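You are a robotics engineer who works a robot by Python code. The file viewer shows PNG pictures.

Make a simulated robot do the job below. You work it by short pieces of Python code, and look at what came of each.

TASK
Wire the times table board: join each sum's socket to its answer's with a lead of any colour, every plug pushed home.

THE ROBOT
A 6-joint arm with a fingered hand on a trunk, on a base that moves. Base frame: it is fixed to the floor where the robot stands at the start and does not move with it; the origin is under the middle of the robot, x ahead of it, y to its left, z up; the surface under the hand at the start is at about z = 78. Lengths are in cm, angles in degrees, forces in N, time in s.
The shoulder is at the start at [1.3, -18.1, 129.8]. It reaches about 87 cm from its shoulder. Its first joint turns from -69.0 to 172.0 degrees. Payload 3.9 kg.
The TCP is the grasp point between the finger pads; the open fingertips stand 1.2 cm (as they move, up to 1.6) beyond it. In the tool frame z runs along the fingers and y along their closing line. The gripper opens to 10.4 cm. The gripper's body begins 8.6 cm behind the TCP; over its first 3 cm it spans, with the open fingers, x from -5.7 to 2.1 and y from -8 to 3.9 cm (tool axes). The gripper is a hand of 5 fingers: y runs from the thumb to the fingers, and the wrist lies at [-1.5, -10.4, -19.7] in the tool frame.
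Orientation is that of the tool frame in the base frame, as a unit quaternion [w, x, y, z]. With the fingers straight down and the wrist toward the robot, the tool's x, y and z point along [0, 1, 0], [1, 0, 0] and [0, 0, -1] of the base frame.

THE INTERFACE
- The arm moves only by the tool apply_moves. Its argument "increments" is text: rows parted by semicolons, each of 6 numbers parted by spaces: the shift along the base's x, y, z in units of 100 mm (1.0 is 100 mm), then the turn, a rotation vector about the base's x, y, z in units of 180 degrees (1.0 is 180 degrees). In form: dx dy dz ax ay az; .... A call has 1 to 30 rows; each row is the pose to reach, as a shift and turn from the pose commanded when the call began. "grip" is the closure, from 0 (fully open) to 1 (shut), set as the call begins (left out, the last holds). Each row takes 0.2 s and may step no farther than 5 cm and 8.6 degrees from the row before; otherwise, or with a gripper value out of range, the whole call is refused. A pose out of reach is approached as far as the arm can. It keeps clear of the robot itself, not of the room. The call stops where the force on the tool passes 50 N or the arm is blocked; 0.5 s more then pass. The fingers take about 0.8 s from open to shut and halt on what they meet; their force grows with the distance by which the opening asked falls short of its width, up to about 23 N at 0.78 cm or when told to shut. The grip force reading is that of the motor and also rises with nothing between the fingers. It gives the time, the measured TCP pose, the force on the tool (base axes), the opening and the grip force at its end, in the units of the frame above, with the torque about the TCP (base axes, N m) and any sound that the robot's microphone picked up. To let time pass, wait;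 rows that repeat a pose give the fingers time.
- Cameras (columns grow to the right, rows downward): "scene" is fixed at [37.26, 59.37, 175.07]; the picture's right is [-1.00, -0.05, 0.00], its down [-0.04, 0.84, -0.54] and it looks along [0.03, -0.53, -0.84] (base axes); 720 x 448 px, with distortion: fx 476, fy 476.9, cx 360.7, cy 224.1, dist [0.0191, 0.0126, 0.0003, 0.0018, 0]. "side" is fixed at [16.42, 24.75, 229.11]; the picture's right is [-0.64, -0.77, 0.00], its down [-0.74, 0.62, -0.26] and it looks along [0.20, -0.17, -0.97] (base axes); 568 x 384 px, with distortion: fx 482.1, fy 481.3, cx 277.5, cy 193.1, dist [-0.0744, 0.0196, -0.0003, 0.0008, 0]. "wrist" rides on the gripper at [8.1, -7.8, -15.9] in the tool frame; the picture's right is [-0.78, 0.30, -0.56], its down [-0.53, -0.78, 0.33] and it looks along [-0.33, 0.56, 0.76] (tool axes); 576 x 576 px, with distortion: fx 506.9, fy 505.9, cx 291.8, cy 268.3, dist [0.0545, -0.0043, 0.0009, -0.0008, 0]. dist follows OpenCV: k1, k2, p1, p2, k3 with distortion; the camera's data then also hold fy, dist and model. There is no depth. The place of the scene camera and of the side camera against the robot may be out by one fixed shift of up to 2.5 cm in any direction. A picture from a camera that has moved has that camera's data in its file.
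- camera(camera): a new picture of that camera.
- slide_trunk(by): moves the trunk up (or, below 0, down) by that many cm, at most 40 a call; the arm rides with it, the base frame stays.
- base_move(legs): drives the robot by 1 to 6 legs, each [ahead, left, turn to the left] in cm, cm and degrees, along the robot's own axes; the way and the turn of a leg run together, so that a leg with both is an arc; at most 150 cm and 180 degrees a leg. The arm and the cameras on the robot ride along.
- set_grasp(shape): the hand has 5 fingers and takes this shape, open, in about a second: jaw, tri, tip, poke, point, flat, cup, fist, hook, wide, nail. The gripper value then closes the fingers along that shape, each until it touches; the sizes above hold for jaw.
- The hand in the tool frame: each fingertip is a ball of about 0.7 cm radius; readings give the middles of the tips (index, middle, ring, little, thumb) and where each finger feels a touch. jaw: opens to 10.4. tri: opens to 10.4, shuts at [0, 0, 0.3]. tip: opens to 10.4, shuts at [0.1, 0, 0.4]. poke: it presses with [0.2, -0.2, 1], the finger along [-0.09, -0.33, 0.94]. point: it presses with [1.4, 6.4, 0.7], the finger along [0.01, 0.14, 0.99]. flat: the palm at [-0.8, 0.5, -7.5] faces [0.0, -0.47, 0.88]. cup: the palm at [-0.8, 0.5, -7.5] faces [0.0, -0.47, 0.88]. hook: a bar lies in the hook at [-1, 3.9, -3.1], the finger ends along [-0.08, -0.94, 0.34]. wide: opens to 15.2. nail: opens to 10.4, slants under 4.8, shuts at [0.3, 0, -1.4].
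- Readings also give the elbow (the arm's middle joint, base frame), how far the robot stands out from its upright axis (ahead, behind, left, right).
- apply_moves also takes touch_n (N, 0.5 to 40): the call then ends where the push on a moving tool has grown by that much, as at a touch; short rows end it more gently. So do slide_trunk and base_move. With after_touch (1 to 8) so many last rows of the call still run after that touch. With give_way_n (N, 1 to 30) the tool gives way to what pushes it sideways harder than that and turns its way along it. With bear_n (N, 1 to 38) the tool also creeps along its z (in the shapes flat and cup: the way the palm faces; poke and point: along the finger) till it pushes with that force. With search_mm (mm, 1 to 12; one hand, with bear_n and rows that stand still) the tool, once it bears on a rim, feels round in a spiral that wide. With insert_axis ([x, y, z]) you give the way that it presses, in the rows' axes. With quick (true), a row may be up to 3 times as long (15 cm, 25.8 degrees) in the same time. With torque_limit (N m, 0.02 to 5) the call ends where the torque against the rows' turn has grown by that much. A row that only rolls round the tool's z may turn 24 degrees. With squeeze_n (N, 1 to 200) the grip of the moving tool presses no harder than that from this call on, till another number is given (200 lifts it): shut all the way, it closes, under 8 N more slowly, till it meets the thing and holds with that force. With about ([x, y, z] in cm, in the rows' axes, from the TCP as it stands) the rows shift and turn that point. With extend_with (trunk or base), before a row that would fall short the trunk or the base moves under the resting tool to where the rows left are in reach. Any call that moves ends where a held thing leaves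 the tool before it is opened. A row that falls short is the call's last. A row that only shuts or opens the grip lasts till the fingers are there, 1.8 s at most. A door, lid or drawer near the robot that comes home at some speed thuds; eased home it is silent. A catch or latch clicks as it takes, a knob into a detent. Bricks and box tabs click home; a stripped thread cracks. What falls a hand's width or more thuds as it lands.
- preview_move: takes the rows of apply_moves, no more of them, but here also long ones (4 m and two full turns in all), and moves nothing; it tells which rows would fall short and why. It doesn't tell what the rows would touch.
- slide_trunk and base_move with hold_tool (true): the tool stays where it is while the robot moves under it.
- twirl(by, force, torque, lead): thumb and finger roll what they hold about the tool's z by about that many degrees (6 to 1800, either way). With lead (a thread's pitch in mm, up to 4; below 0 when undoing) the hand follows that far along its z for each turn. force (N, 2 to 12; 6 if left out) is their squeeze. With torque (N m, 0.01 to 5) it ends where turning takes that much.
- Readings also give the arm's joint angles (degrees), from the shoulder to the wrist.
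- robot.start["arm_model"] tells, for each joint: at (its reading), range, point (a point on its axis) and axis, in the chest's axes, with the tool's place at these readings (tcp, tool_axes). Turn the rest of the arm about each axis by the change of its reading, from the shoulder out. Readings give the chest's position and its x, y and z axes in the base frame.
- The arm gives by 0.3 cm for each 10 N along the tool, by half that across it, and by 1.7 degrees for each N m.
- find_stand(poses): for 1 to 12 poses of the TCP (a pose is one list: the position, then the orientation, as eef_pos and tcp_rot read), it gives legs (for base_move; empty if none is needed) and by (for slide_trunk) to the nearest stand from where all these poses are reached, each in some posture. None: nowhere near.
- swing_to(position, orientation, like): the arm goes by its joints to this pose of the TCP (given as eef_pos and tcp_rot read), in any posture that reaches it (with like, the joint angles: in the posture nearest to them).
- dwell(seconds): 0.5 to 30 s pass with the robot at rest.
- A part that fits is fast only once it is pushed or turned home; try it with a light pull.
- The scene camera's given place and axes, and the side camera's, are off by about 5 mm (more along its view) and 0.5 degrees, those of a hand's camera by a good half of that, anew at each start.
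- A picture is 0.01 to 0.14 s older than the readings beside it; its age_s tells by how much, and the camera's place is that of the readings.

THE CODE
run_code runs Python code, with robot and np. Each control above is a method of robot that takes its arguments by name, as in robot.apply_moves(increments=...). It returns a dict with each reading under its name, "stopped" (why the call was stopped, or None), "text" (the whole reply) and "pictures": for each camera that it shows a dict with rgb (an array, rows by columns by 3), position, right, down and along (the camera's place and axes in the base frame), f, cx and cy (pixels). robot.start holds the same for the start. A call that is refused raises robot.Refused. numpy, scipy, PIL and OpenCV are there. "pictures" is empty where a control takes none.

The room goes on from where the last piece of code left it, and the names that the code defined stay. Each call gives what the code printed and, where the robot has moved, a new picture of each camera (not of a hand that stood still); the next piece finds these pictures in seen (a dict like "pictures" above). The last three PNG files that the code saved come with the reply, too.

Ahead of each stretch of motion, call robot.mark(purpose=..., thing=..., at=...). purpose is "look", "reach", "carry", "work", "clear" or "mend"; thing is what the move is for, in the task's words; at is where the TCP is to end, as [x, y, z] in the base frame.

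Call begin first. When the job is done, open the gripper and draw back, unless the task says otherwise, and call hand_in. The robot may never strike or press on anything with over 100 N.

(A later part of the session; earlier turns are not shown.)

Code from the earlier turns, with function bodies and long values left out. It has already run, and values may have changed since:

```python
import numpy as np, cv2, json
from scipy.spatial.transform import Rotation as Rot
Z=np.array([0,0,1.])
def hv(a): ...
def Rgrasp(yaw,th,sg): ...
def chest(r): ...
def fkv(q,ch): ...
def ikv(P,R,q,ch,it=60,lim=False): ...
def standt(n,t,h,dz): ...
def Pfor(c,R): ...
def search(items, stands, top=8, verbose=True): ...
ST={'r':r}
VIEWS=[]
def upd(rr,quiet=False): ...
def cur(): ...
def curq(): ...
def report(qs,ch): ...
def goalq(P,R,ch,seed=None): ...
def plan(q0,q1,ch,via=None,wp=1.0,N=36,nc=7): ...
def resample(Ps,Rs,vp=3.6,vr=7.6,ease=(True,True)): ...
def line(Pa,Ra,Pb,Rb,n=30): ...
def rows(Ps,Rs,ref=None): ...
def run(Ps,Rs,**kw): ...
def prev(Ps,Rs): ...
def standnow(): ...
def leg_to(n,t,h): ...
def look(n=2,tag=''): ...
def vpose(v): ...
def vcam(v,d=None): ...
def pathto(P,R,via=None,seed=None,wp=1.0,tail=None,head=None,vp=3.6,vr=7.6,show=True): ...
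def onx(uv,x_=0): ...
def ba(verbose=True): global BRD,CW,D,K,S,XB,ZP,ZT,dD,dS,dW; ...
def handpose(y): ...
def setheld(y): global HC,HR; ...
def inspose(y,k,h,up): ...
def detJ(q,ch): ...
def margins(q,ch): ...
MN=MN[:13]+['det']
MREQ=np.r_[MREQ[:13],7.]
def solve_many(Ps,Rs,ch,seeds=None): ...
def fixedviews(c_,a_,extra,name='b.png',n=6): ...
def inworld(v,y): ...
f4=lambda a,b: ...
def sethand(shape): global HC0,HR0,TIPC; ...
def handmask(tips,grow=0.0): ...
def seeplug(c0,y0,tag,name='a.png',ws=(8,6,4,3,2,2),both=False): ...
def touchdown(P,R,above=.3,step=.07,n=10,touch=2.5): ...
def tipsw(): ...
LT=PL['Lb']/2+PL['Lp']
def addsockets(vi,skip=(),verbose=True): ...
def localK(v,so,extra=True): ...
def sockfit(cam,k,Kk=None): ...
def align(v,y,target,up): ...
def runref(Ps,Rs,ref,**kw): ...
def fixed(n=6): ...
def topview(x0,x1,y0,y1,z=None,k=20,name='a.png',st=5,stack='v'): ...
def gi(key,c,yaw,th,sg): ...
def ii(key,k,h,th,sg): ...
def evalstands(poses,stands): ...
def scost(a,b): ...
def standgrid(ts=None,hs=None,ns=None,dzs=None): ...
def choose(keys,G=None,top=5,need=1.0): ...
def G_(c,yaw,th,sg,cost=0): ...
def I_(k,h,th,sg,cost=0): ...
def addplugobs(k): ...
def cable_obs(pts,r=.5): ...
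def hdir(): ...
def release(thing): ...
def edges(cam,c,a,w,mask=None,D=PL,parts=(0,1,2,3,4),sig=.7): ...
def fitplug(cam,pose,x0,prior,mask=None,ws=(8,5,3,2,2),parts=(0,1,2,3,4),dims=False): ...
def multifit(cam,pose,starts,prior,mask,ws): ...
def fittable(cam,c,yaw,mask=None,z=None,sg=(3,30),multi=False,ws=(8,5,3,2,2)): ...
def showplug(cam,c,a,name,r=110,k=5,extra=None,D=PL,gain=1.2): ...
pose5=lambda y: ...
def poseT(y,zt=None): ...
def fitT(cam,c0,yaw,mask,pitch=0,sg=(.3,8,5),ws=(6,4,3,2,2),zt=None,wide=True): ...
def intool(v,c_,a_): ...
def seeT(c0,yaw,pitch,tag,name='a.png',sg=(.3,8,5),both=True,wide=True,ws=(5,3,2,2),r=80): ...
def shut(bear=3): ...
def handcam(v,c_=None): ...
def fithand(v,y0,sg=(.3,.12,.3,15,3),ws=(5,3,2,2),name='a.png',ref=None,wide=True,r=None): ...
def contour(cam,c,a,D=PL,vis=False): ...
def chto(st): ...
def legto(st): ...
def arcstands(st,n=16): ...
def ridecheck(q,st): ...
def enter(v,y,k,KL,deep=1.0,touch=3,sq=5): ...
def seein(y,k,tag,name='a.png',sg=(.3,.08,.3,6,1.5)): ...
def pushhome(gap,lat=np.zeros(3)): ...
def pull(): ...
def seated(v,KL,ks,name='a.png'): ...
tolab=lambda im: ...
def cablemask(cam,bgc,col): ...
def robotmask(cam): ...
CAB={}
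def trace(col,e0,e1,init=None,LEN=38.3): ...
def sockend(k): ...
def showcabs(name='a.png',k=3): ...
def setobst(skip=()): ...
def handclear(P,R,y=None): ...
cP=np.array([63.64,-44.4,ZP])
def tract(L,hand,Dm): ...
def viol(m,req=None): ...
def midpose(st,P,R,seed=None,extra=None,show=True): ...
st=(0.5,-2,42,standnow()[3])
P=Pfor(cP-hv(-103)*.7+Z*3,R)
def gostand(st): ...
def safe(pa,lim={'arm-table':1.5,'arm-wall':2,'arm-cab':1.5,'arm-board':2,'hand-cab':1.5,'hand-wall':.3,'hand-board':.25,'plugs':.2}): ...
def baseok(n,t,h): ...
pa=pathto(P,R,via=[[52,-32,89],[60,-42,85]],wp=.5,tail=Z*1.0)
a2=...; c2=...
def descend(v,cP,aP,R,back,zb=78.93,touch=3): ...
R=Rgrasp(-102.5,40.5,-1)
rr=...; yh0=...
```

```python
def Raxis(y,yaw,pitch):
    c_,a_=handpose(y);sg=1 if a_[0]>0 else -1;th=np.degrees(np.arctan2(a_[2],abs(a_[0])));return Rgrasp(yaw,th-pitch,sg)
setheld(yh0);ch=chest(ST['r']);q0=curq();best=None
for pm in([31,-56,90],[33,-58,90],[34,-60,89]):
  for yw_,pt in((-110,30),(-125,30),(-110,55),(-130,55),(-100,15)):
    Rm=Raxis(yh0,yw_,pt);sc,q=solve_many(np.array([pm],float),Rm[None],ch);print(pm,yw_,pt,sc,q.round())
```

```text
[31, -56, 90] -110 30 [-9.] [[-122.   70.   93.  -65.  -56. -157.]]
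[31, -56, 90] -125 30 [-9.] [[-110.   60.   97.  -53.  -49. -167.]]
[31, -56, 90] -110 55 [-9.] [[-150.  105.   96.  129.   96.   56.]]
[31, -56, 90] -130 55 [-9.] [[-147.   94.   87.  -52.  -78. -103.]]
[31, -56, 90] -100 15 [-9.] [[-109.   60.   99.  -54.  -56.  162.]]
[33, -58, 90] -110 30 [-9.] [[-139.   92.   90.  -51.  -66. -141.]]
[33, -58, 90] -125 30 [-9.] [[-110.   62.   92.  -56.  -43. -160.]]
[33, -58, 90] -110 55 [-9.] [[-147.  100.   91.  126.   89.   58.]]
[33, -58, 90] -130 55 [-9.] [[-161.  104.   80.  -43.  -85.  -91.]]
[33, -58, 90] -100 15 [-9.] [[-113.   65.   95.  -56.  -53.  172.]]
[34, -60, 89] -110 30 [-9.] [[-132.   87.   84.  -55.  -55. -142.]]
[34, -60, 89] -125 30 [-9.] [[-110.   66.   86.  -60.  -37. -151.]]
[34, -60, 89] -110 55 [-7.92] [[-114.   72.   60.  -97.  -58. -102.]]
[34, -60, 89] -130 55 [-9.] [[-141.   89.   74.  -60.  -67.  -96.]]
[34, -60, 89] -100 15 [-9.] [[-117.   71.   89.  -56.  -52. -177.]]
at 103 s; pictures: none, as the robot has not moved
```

```python
Pe,Re=inspose(yh0,6,30,2.2);qe=goalq(Pe,Re,ch);Pa,Ra=cur();hd=Z*1.2+hv(-100)*.8;q0=ikv((Pa+hd)[None],Ra[None],curq()[None],ch)[0][0]
MREQ_=MREQ.copy();MREQ[[0,4,7,10]]=[4,3,2.5,7]
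qs=plan(q0,qe,ch,via=[[61.5,-55,84],[53,-65,89],[40,-65,91],[32,-55,92],[38,-35,92],[50,-18,91.5]],wp=1.5,N=64,nc=12);MREQ=MREQ_;ST['qs']=qs;report(qs,ch);pq,rq_,_,_=fkv(qs,ch)
c_,a_=handpose(yh0);Lp_=tract([73.2,-4.3],pq+rq_@c_,np.clip(np.sqrt(41.3**2-(pq[:,2]-78)**2)-(pq[:,2]-78)*.12,30,42))
print(np.c_[pq,rq_@a_,qs,Lp_][::14].round(1));m=margins(qs,ch);print(m[::14][:,[0,3,4,5,7,9]].round(1).T)
pre=line(Pa,Ra,Pa+hd,Ra);Pall=np.r_[pre[0][:-1],pq];Rall=np.r_[pre[1][:-1],rq_];cut=29+110
pa1=resample(Pall[:cut],Rall[:cut],vp=2.4,vr=7);print(Pall[cut]);pa=resample(Pall,Rall,vp=2.4,vr=7);prev(*pa);
```

```text
arm-table 4.1, arm-wall 9.5, arm-cab 6.9, arm-board 3.6, hand-table 1.1, hand-wall 0.5, hand-cab 12.1, hand-board 1.6, self 5.7, plugs 1.7, joint 5.7, -j6 53.5, elbow 56.8, det 10.6
[[  63.7  -45.6   79.1   -0.2   -1.     0.   -13.8   49.2   58.3   -4.3  -53.5   51.4   73.1   -4.9]
 [  61.9  -52.1   82.3   -0.3   -0.9    0.1  -22.    53.3   58.1   -8.3  -56.2   62.7   71.4  -12. ]
 [  59.4  -58.3   85.8   -0.4   -0.9    0.2  -30.5   56.7   57.   -11.4  -60.1   73.8   69.6  -19.1]
 [  55.1  -63.2   88.5   -0.5   -0.8    0.3  -39.5   57.7   57.4  -13.9  -67.1   84.5   67.6  -25.7]
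 [  48.7  -65.3   89.9   -0.6   -0.7    0.4  -48.8   55.8   62.4  -16.6  -78.2   94.5   65.8  -30.2]
 [  41.6  -64.8   90.8   -0.6   -0.6    0.4  -55.8   51.5   69.9  -20.1  -91.7  102.7   63.9  -33.3]
 [  36.   -61.7   91.2   -0.7   -0.6    0.4  -59.    45.9   78.   -25.7 -103.8  107.7   62.9  -34.5]
 [  33.5  -55.4   90.1   -0.7   -0.7    0.3  -60.1   40.1   88.9  -34.3 -109.   108.9   62.9  -34.5]
 [  34.   -47.6   89.6   -0.6   -0.8    0.1  -60.2   35.9  101.7  -42.2 -109.1  108.8   62.9  -34.5]
 [  36.   -40.5   90.7   -0.5   -0.8   -0.1  -59.1   34.6  113.6  -45.  -108.4  110.5   62.9  -34.5]
 [  38.7  -34.1   91.7   -0.4   -0.8   -0.4  -55.3   33.6  122.3  -44.5 -106.1  113.9   62.9  -34.5]
 [  42.2  -27.9   92.    -0.3   -0.7   -0.6  -48.9   31.7  126.3  -42.9 -100.5  118.8   62.9  -34.5]
 [  46.7  -21.9   91.7   -0.2   -0.5   -0.8  -41.4   29.6  125.3  -41.3  -91.1  125.    62.9  -34.5]
 [  51.7  -16.3   90.9   -0.1   -0.3   -1.   -33.2   27.5  119.8  -39.8  -79.8  132.9   62.9  -34.5]
 [  56.7  -11.5   89.5   -0.    -0.1   -1.   -24.5   25.3  110.5  -38.2  -67.7  142.4   62.9  -34.5]]
[[ 6.9  7.4  8.   8.   7.   5.7  4.5  4.1  5.8  8.9 12.1 14.2 14.7 13.7 11.7]
 [ 3.6  8.4 13.2 17.1 17.7 16.9 14.5 11.  10.9 12.6 14.3 15.5 14.6 12.   8.3]
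 [ 1.1  4.2  6.8  6.2  4.7  3.4  2.8  3.4  6.7 10.4 11.9 11.8 10.7  9.4  7.6]
 [ 0.5  1.4  3.   6.7 12.8 20.2 26.5 30.4 31.6 31.3 30.1 28.  24.8 20.9 16.6]
 [ 1.6  4.5  9.5 14.6 17.9 19.4 17.9 11.8  4.9  7.7 11.   8.1  5.7  4.4  2.6]
 [ 3.9  8.4 13.5 18.2 20.1 21.3 22.3 21.1 18.7 18.8 17.6 14.9  9.6  4.9  2. ]]
[ 33.82 -48.71  89.56]
46 rows; preview: every row is in reach
at 103 s; pictures: scene, wrist, side
```

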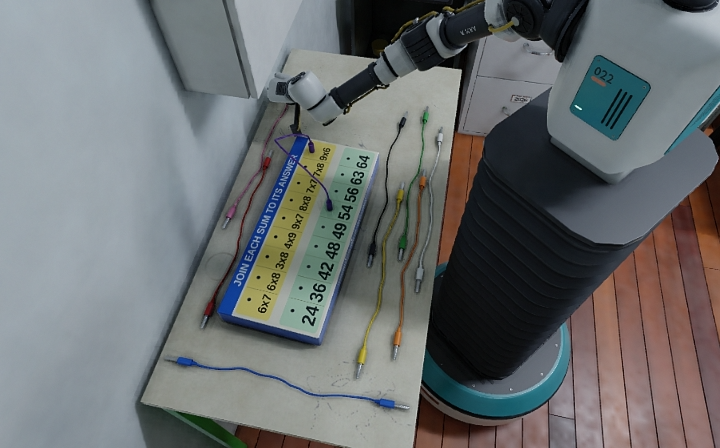

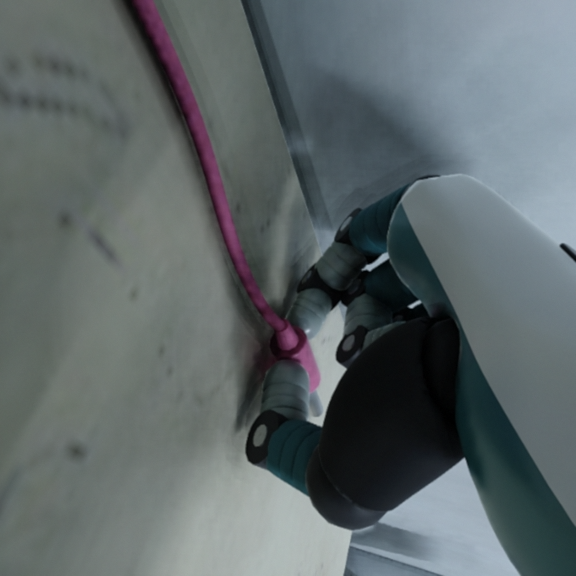

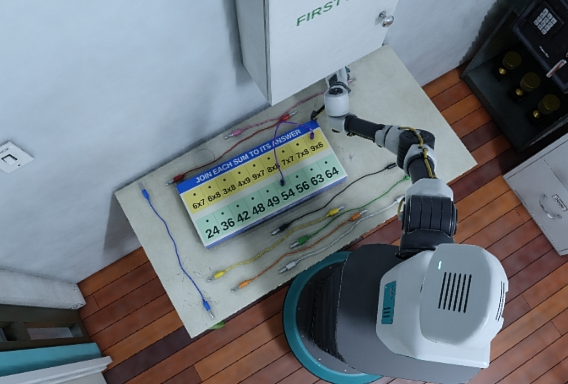

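```python
import inspect
fixed(); topview(15,85,-70,50,k=7,name='a.png')
from PIL import Image
Image.fromarray(robot.camera(camera='scene')['pictures']['scene']['rgb']).resize((1440,896),Image.LANCZOS).save('b.png')
```

```text
at 103 s; pictures: a.png, b.png
```

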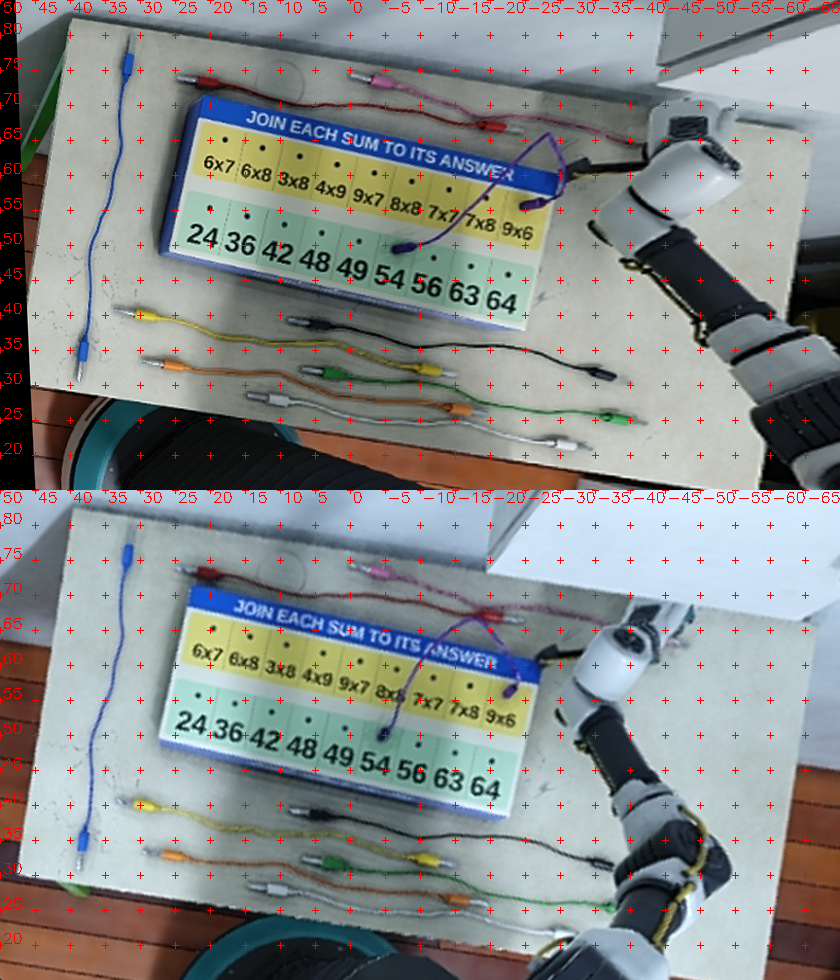

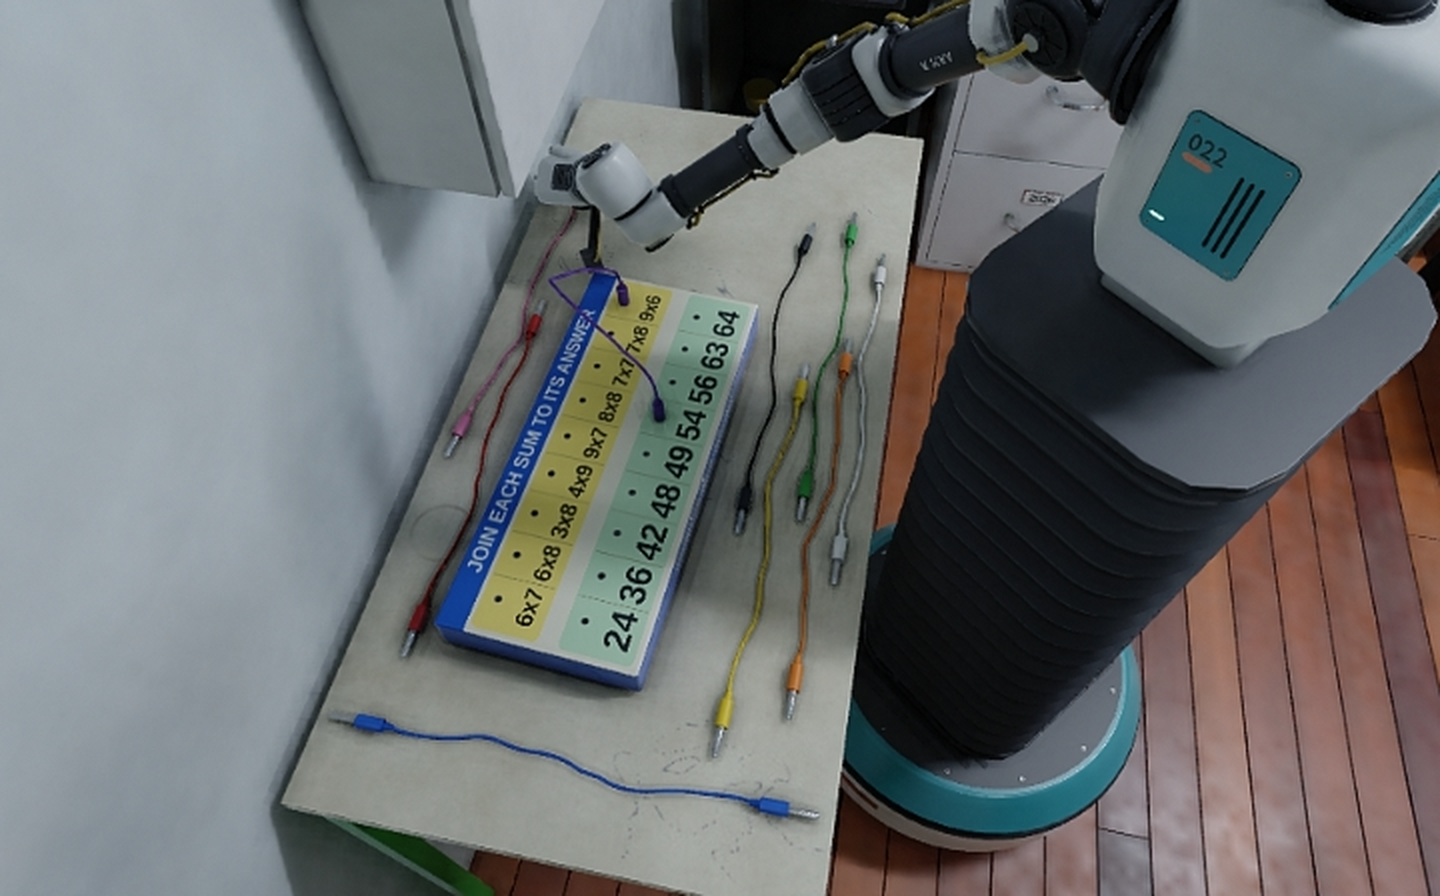

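```python
robot.mark(purpose='carry',thing='pink lead to the 7x7 socket',at=pa1[0][-1].round(1).tolist())
rr=run(*pa1)
print(rr['text'][:900])
fixed(); topview(15,85,-70,50,k=7,name='a.png')
v=look(2,'pinkcarry'); yh=fithand(v,yh0,sg=(.15,.06,.15,8,2),name='b.png')
```

```text
t 108.9 stop None P [33.71, -49.25, 89.38] F [0.5, -0.1, -0.3] T [-0.04, 0.0, 0.01] w 0.92 3.0 q [ -60.   37.  100.  -40. -110.  108.]
    touch : [[0.36, 0.45, -1.26], None, None, None, [0.26, -0.82, -1.34]]
    joints allow a turn about the tool's z of : [10.0, -10.0]
    stops so far : 1
clock: 108.9
eef_pos: [33.71, -49.25, 89.38]
tcp_rot: [0.499, 0.791, 0.296, -0.193]
contact_force: [0.5, -0.1, -0.3]
torque: [-0.04, 0.0, 0.01]
grip_width: 0.92
gripper_force: 3.0
shape: nail
fingertips: [[0.21, 1.1, -1.32], [-0.8, -0.32, -5.42], [-2.5, -0.65, -6.1], [-3.65, -0.74, -6.59], [0.23, -1.36, -1.53]]
touch: [[0.36, 0.45, -1.26], -, -, -, [0.26, -0.82, -1.34]]
joint angles: [-60.2, 36.8, 0.0, 99.6, -40.4, -110.0, 108.3]
elbow: [10.14, -42.23, 113.87]
joints allow a turn about the tool's z of: [10.0, -10.0]
trunk travel left (down, up): [-40.0, 5.7]
robot x, y, heading: [0.03, -0.26, 41.6]
stands out: [28.4, 29.4, 29.0, 61.2]
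chest position: [-2.11, -2.49, 129.68]
chest axes: [[0.7455, 0.6664, -0.0077], [-0.6664, 0.7455, 0.0035], [0.0081, 0.0025, 1.0]]
stops so far: 1
in hand [ -0.08  -0.17  -0.91 140.62  -1.3 ] (36, 0.36, 25.9) tip [-3.44 -0.26  1.85] pinch [ 0.22 -0.13 -1.43]
at 109 s; pictures: scene, wrist, side, a.png, b.png
```

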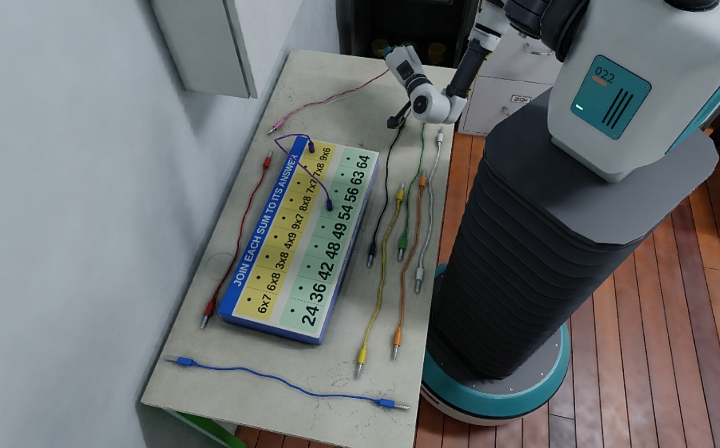

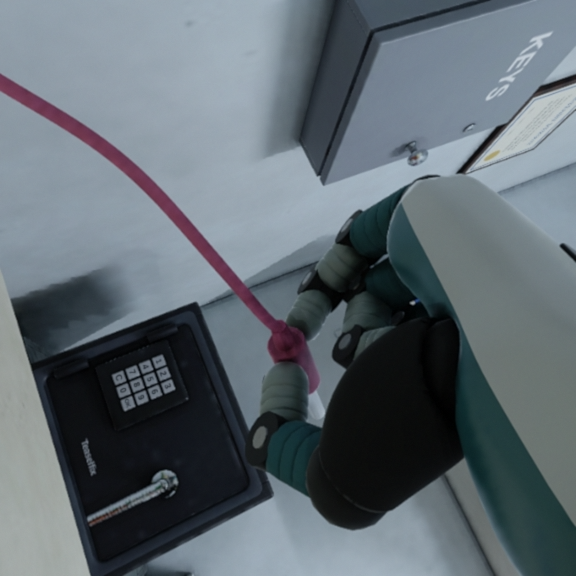

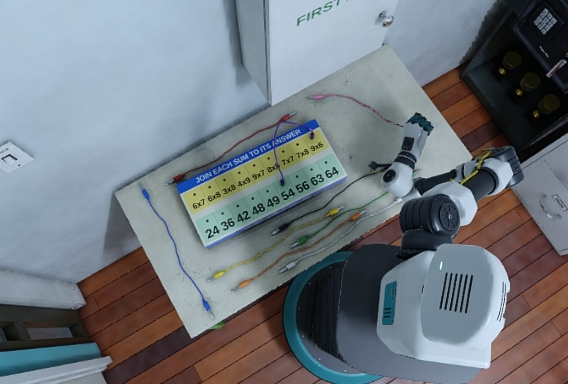

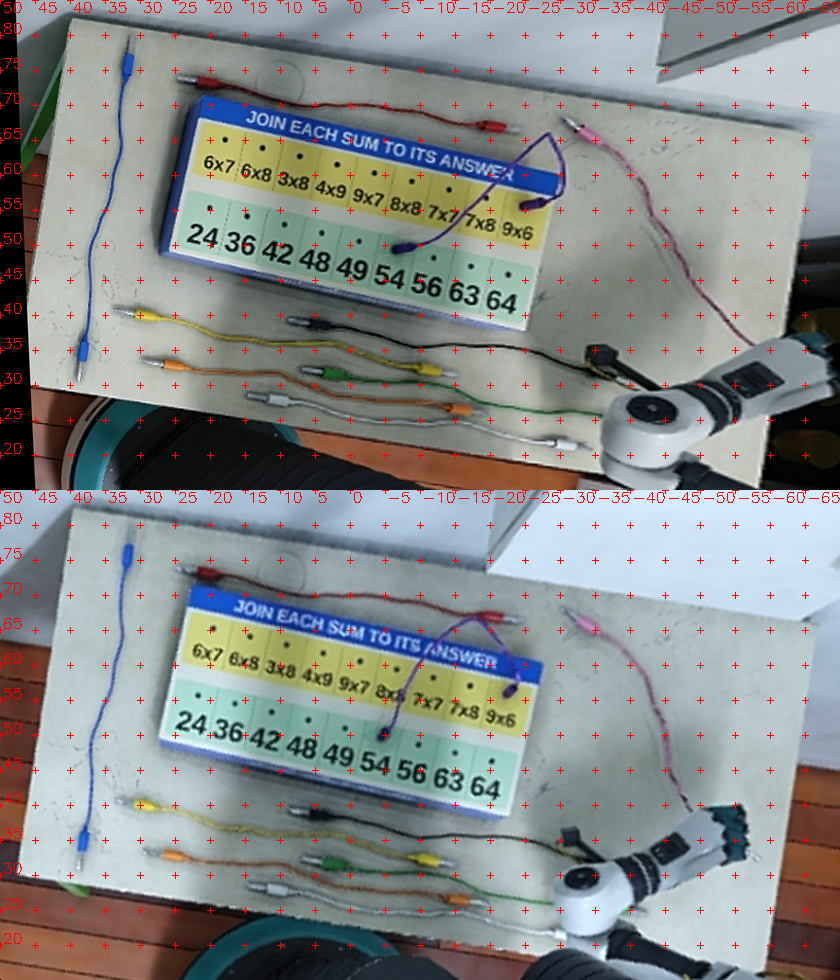

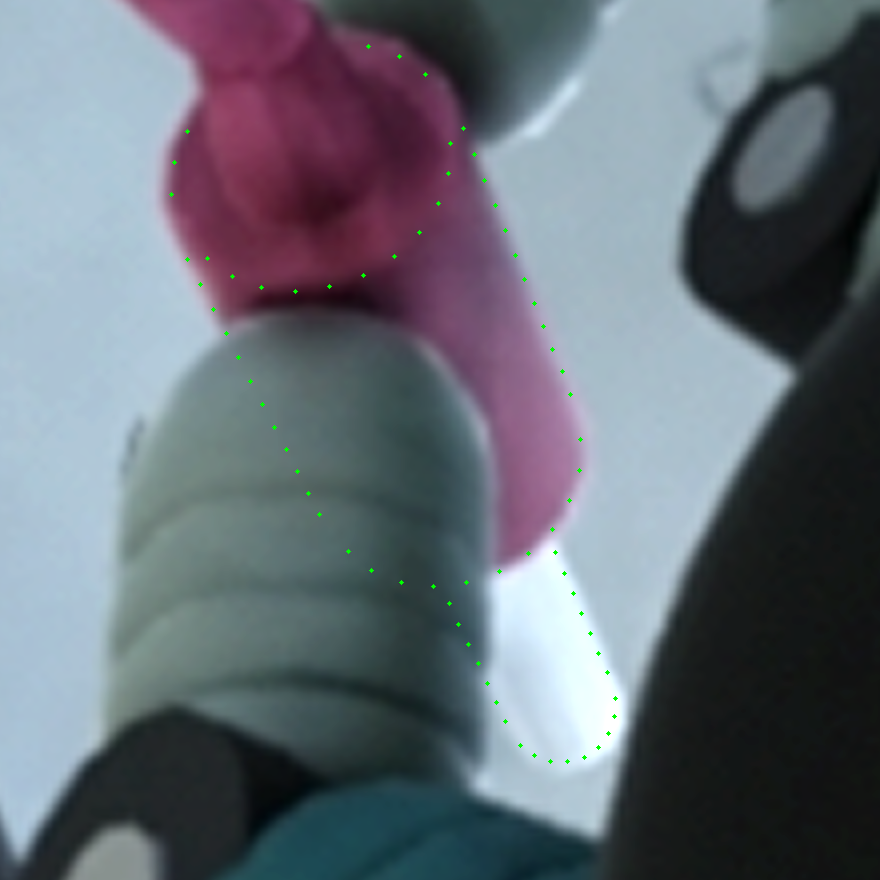

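```python
print(CAB['purple'][::3].round(1).tolist())
setheld(yh)
for h in (15,30,45):
    P,R=inspose(yh,6,h,1.5);print(h,P,handclear(P,R))
P,R=inspose(yh,6,30,1.5)
pa=pathto(P,R,tail=Z*1.0);print(safe(pa));print(pa[0].round(1).tolist())
print(MN)
```

```text
[[54.8, -21.1, 85.8], [55.3, -20.7, 88.3], [56.5, -19.7, 90.4], [58.2, -18.2, 92.0], [59.8, -16.5, 93.1], [60.9, -14.6, 94.4], [60.8, -12.6, 96.0], [59.9, -10.6, 97.4], [58.3, -8.6, 97.8], [56.4, -6.8, 97.4], [54.4, -5.5, 96.2], [52.4, -4.7, 94.5], [50.8, -4.2, 92.5], [49.7, -3.9, 90.2], [49.1, -3.8, 87.6]]
15 [ 57.83 -10.77  88.46] [ 9.17 16.57  4.15  5.72  1.77]
30 [ 57.8  -10.57  88.46] [ 9.17 15.7   4.15  5.65  1.07]
45 [ 57.71 -10.39  88.46] [ 9.17 14.54  4.15  4.32  1.09]
q0 [ -60.   37.   98.  -40. -109.  108.] q1 [-23.  26. 109. -36. -65. 146.]
arm-table 5.1, arm-wall 28.9, arm-cab 17.4, arm-board 7.9, hand-table 5.6, hand-wall 15.7, hand-cab 13.6, hand-board 2.5, self 6.2, plugs 1.5, joint 6.0, -j6 65.0, elbow 98.4, det 15.3
[[33.7, -49.3, 89.4], [36.8, -44.4, 89.1], [39.8, -39.5, 89.1], [42.9, -34.7, 89.2], [45.9, -29.8, 89.2], [48.9, -24.9, 89.2], [51.9, -20.0, 89.3], [54.8, -15.1, 89.4]]
17 rows; preview: every row is in reach
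True
[[34.3, -48.3, 89.3], [35.6, -46.3, 89.2], [37.4, -43.5, 89.1], [39.1, -40.8, 89.1], [40.8, -38.0, 89.1], [42.4, -35.4, 89.2], [44.1, -32.7, 89.2], [45.8, -30.0, 89.2], [47.4, -27.3, 89.2], [49.1, -24.7, 89.2], [50.7, -22.0, 89.3], [52.4, -19.3, 89.3], [53.9, -16.6, 89.4], [55.6, -13.9, 89.4], [56.9, -11.8, 89.5], [57.8, -10.6, 89.3], [57.8, -10.6, 88.5]]
['arm-table', 'arm-wall', 'arm-cab', 'arm-board', 'hand-table', 'hand-wall', 'hand-cab', 'hand-board', 'self', 'plugs', 'joint', '-j6', 'elbow', 'det']
at 109 s; pictures: scene, wrist, side
```

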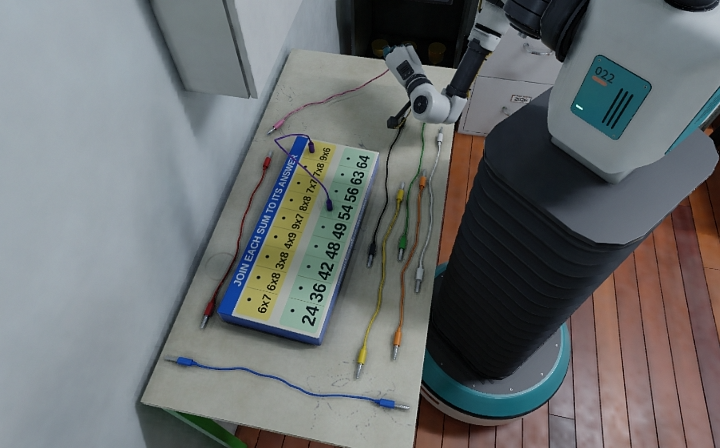

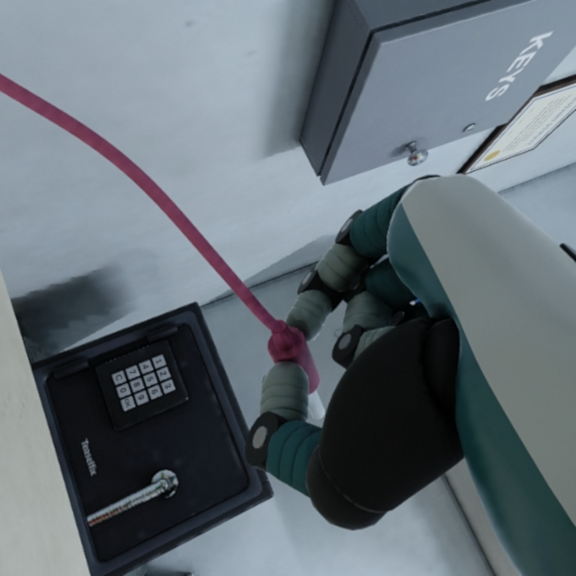

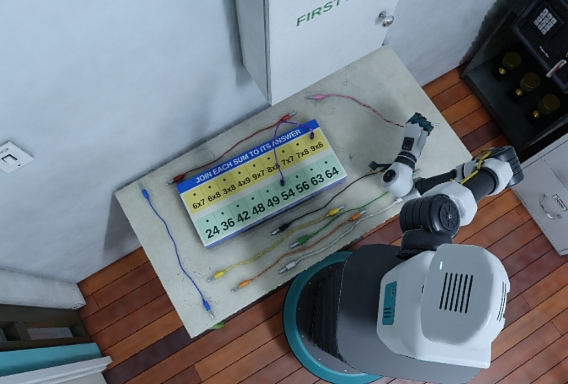

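```python
pa=pathto(P,R,via=[(42,-27,90),(50.5,-16,89.8)],tail=Z*.8,vp=3.2);ok=safe(pa);print(ok);print(pa[0].round(1).tolist())
if ok:
    robot.mark(purpose='carry',thing='pink lead to the 7x7 socket',at=P.round(1).tolist())
    rr=run(*pa)
    v=look(3,'pinkhover'); yh=fithand(v,yh,sg=(.15,.06,.15,8,2),name='b.png')
    so=addsockets(len(VIEWS)-1); KL,e,res=localK(v,so); print(e,res)
    cw,aw=inworld(v,yh);print('tip-socket',cw+aw*LT-KL[6],aw)
    fixed(); topview(15,85,-70,50,k=7,name='a.png')
```

```text
q0 [ -60.   37.   98.  -40. -109.  108.] q1 [-23.  26. 108. -37. -65. 146.]
arm-table 5.1, arm-wall 28.9, arm-cab 17.5, arm-board 7.7, hand-table 5.6, hand-wall 15.7, hand-cab 13.7, hand-board 2.3, self 6.0, plugs 1.7, joint 6.0, -j6 64.7, elbow 98.4, det 13.3
[[33.7, -49.3, 89.4], [35.3, -43.4, 89.2], [37.1, -37.8, 89.5], [39.4, -32.4, 89.7], [42.1, -27.3, 89.8], [45.3, -22.4, 89.8], [49.0, -17.9, 89.7], [53.3, -13.8, 89.4]]
18 rows; preview: every row is in reach
True
[[34.0, -48.2, 89.3], [34.5, -46.1, 89.2], [35.3, -43.2, 89.2], [36.2, -40.3, 89.4], [37.3, -37.4, 89.5], [38.4, -34.6, 89.6], [39.7, -31.9, 89.7], [41.0, -29.2, 89.8], [42.6, -26.5, 89.8], [44.2, -23.9, 89.8], [46.0, -21.4, 89.8], [47.9, -19.1, 89.7], [50.0, -16.8, 89.6], [52.3, -14.7, 89.5], [54.6, -12.8, 89.4], [56.6, -11.4, 89.3], [57.8, -10.6, 89.2], [57.8, -10.6, 88.5]]
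t 113.3 stop None P [57.8, -10.57, 88.65] F [0.1, -0.4, 0.0] T [-0.01, 0.0, 0.0] w 0.86 2.8 q [-23.  25. 108. -38. -64. 146.]
    touch : [[0.34, 0.55, -1.23], None, None, None, [0.31, -0.77, -1.25]]
    joints allow a turn about the tool's z of : [40.0, -170.0]
    stops so far : 1
in hand [ -0.1   -0.19  -0.95 143.48  -0.13] (37, 0.42, 25.0) tip [-3.6  -0.2   1.64] pinch [ 0.22 -0.13 -1.43]
socket px off {5: [7.9, 2.3]}
[-0.2  -0.12 -0.07 -0.12  0.22 -0.05] [[-0.2 -0. ]]
tip-socket [-0.1   0.01  1.6 ] [-0.03 -0.04 -1.  ]
at 113 s; pictures: scene, wrist, side, b.png, a.png
```

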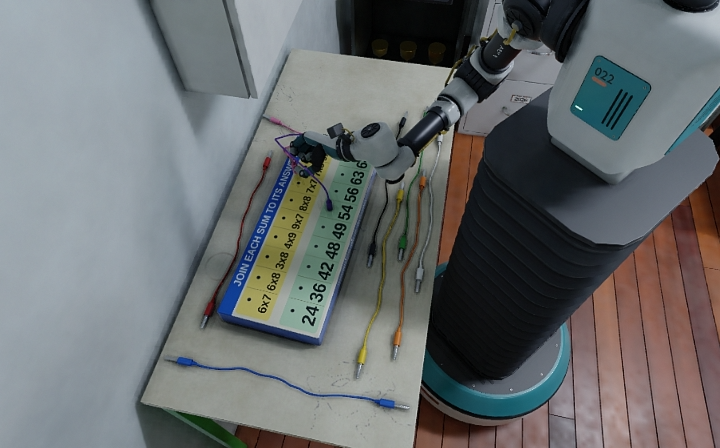

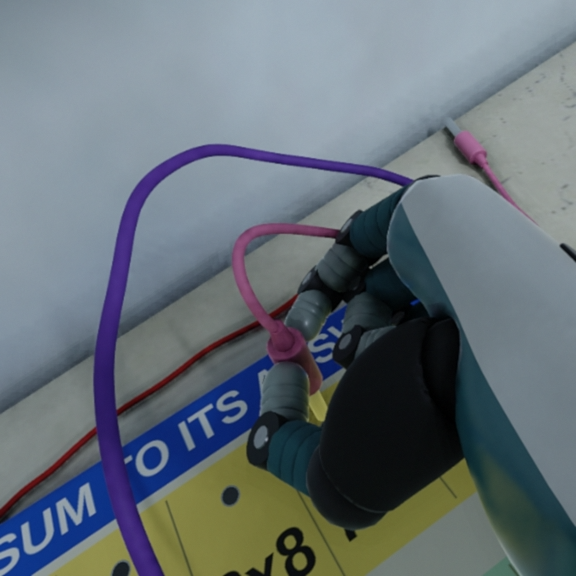

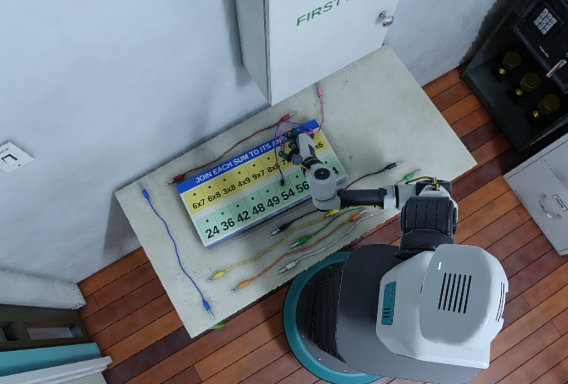

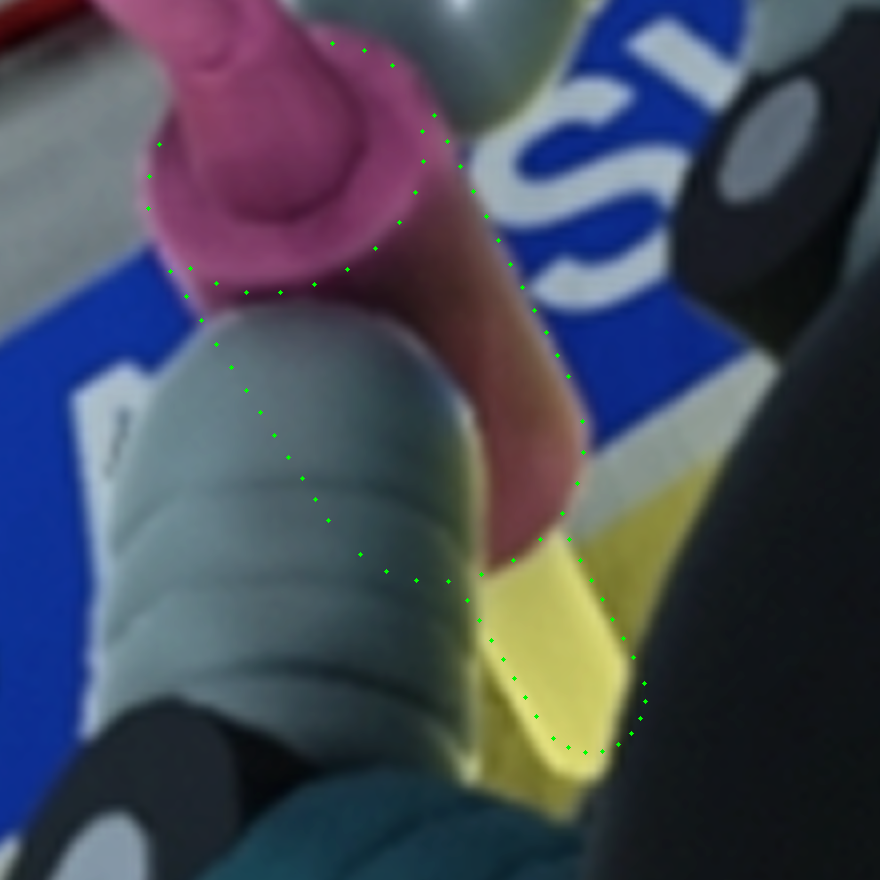

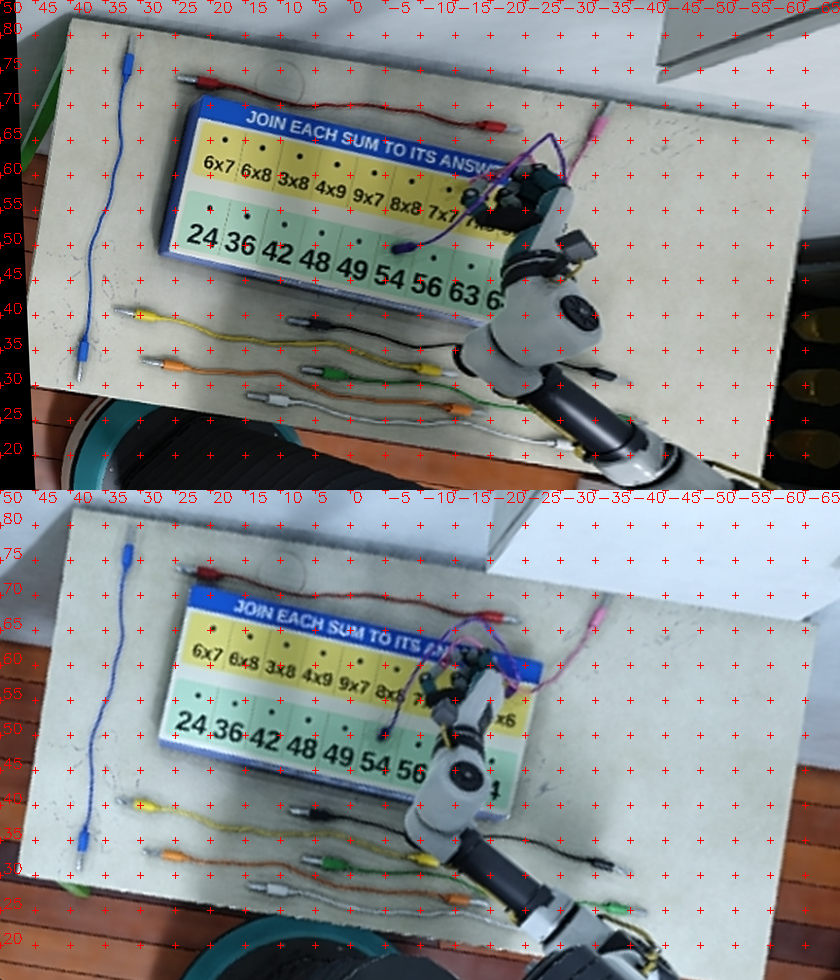

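```python
P_,R_,_=align(v,yh,KL[6],-1.5);print(handclear(P_,R_))
rr=enter(v,yh,6,KL,deep=1.5)
y3=seein(yh,6,'pink in')
```

```text
[ 5.78 15.95  0.76  4.1   2.7 ]
t 117.4 stop stopped in row 17: the force on the tool changed by as much as was asked; the commanded pose now lies on the row's line, as far along as the tool got P [57.81, -10.74, 85.82] F [-0.4, 1.5, 0.6] T [0.05, 0.02, -0.02] w 0.73 4.1 q [-23.  23. 102. -43. -58. 154.]
    touch : [[0.28, 0.55, -1.14], None, None, None, [0.22, -0.88, -1.09]]
    joints allow a turn about the tool's z of : [40.0, -60.0]
    stops so far : 1
    stopped in row 17 : the force on the tool changed by as much as was asked; the commanded pose now lies on the row's line, as far along as the tool got
below touch pose [-0.23  0.    1.07]
in hand [  0.09  -0.24  -1.   142.94  -0.18] (41, 0.53, 25.8) tip [-3.39 -0.25  1.62] pinch [ 0.29 -0.21 -1.41]
tip-socket [ 0.01  0.   -0.93] axis [ 0.01  0.01 -1.  ] gap under body 2.07 n 1
at 117 s; pictures: scene, wrist, side, a.png
```

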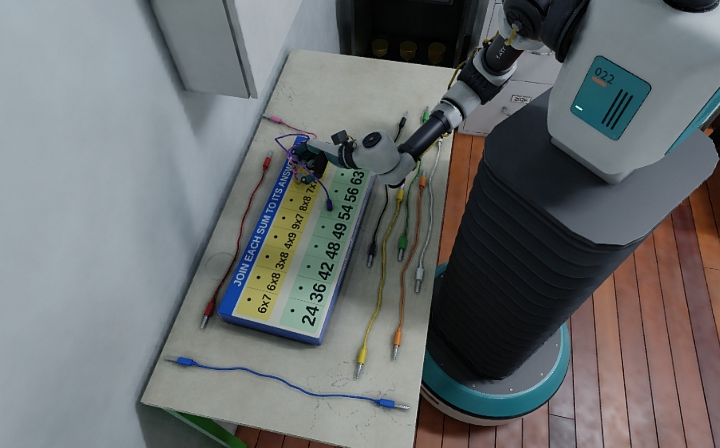

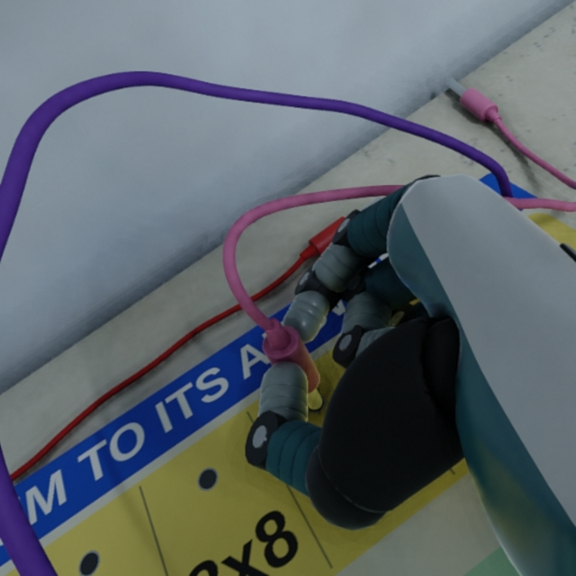

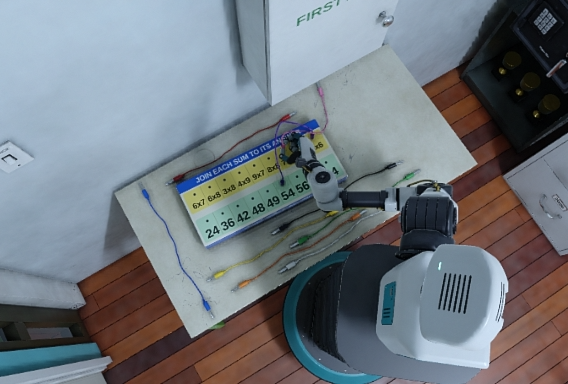

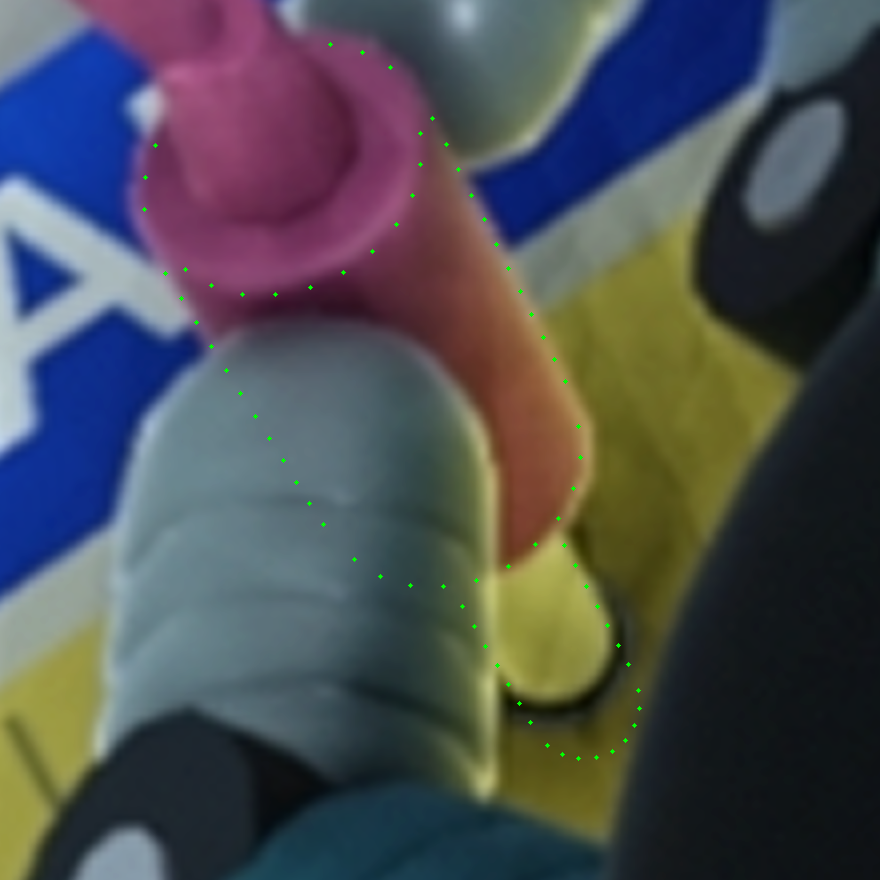

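```python
def pivot(dth,down=0,pt=None,n=5,lat=np.zeros(3)):
    Pa,Ra=cur()
    if pt is None:
        t_=ST['r']['touch'];pt=np.mean([t_[0],t_[4]],0)
    W=Pa+Ra@pt;ax=np.cross(Ra[:,2],-Z);ax/=np.linalg.norm(ax);Ps=[];Rs=[]
    for s in np.linspace(0,1,n+1)[1:]:
        s=s*s*(3-2*s)*.5+s*.5
        R=Rot.from_rotvec(ax*np.radians(dth*s)).as_matrix()@Ra;Ps.append(W+(lat-Z*down)*s-R@pt);Rs.append(R)
    return np.array(Ps),np.array(Rs)
for d in (12,16,20,24,28):
    Ps,Rs=pivot(d);print(d,handclear(Ps[-1],Rs[-1]),handclear(Ps[-1]-Z*2.5,Rs[-1]));
    q=ikv((Ps[-1]-Z*2.5)[None],Rs[-1][None],curq()[None],chest(ST['r']))[0];print(q.round());report(q,chest(ST['r']))
```

```text
12 [ 7.37 15.61  2.35  4.66  2.25] [ 4.87 15.61 -0.15  3.87  3.14]
[[-19.  22. 100. -33. -64. 138.]]
arm-table 8.5, arm-wall 27.6, arm-cab 17.2, arm-board 4.8, hand-table 1.4, hand-wall 15.6, hand-cab 13.3, hand-board -3.6, self 4.8, plugs 3.9, joint 33.6, -j6 64.1, elbow 100.4, det 22.3
16 [ 7.76 15.49  2.74  4.85  2.22] [ 5.26 15.49  0.24  3.98  3.07]
[[-17.  22. 101. -29. -68. 133.]]
arm-table 9.7, arm-wall 27.1, arm-cab 16.1, arm-board 5.6, hand-table 1.5, hand-wall 15.5, hand-cab 12.5, hand-board -3.5, self 4.8, plugs 4.0, joint 38.9, -j6 68.1, elbow 101.4, det 22.7
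20 [ 8.11 15.37  3.09  4.99  2.15] [ 5.61 15.37  0.59  4.13  2.97]
[[-16.  23. 102. -26. -72. 128.]]
arm-table 10.8, arm-wall 26.4, arm-cab 15.1, arm-board 6.4, hand-table 1.6, hand-wall 15.4, hand-cab 11.8, hand-board -3.5, self 4.8, plugs 3.9, joint 42.0, -j6 72.1, elbow 102.0, det 23.1
24 [ 8.13 15.25  3.11  5.09  2.03] [ 5.63 15.25  0.61  4.3   2.79]
[[-14.  23. 102. -23. -76. 124.]]
arm-table 11.8, arm-wall 25.8, arm-cab 14.0, arm-board 7.1, hand-table 1.7, hand-wall 15.3, hand-cab 11.3, hand-board -3.4, self 4.9, plugs 3.7, joint 38.8, -j6 76.2, elbow 102.3, det 23.7
28 [ 8.14 15.12  3.12  5.2   1.94] [ 5.64 15.12  0.62  4.49  2.31]
[[-12.  23. 102. -21. -80. 120.]]
arm-table 12.7, arm-wall 25.1, arm-cab 12.9, arm-board 7.9, hand-table 1.8, hand-wall 15.1, hand-cab 10.9, hand-board -3.2, self 4.9, plugs 3.2, joint 34.8, -j6 80.2, elbow 102.1, det 24.2
at 117 s; pictures: none, as the robot has not moved
```

```python
Ps,Rs=pivot(22,down=.3,n=6,lat=np.array([0,.04,0]))
robot.mark(purpose='work',thing='plug into the 7x7 socket',at=(Ps[-1]-Z*2).round(1).tolist())
rr=run(Ps,Rs,touch_n=8)
y_=y3.copy();c_,a_=handpose(y3);y_[3]-=22
pt=np.array([.25,-.16,-1.12]);Rr=Rot.from_rotvec([0,np.radians(22),0]).as_matrix();y_[:3]=pt+Rr@(c_-pt);print(y_,Rr@a_,handpose(y_))
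y4=seein(y_,6,'pink pivot')
```

```text
t 119.1 stop None P [57.41, -10.85, 85.44] F [0.3, -0.1, 2.5] T [-0.03, -0.02, 0.01] w 0.86 5.3 q [-15.  24. 107. -23. -79. 125.]
    touch : [[0.29, 0.46, -1.11], None, None, None, [0.43, -0.78, -1.31]]
    joints allow a turn about the tool's z of : [60.0, -100.0]
    stops so far : 1
[  0.14  -0.24  -0.95 120.94  -0.18] [-0.51 -0.    0.86] (array([ 0.14, -0.24, -0.95]), array([-0.51, -0.  ,  0.86]))
in hand [  0.26  -0.24  -0.86 121.99  -0.19] (31, 0.35, 20.3) tip [-2.05 -0.25  2.83] pinch [ 0.26 -0.14 -1.42]
tip-socket [ 0.02  0.13 -1.09] axis [-0.01  0.   -1.  ] gap under body 1.91 n 1
at 119 s; pictures: scene, wrist, side, a.png
```

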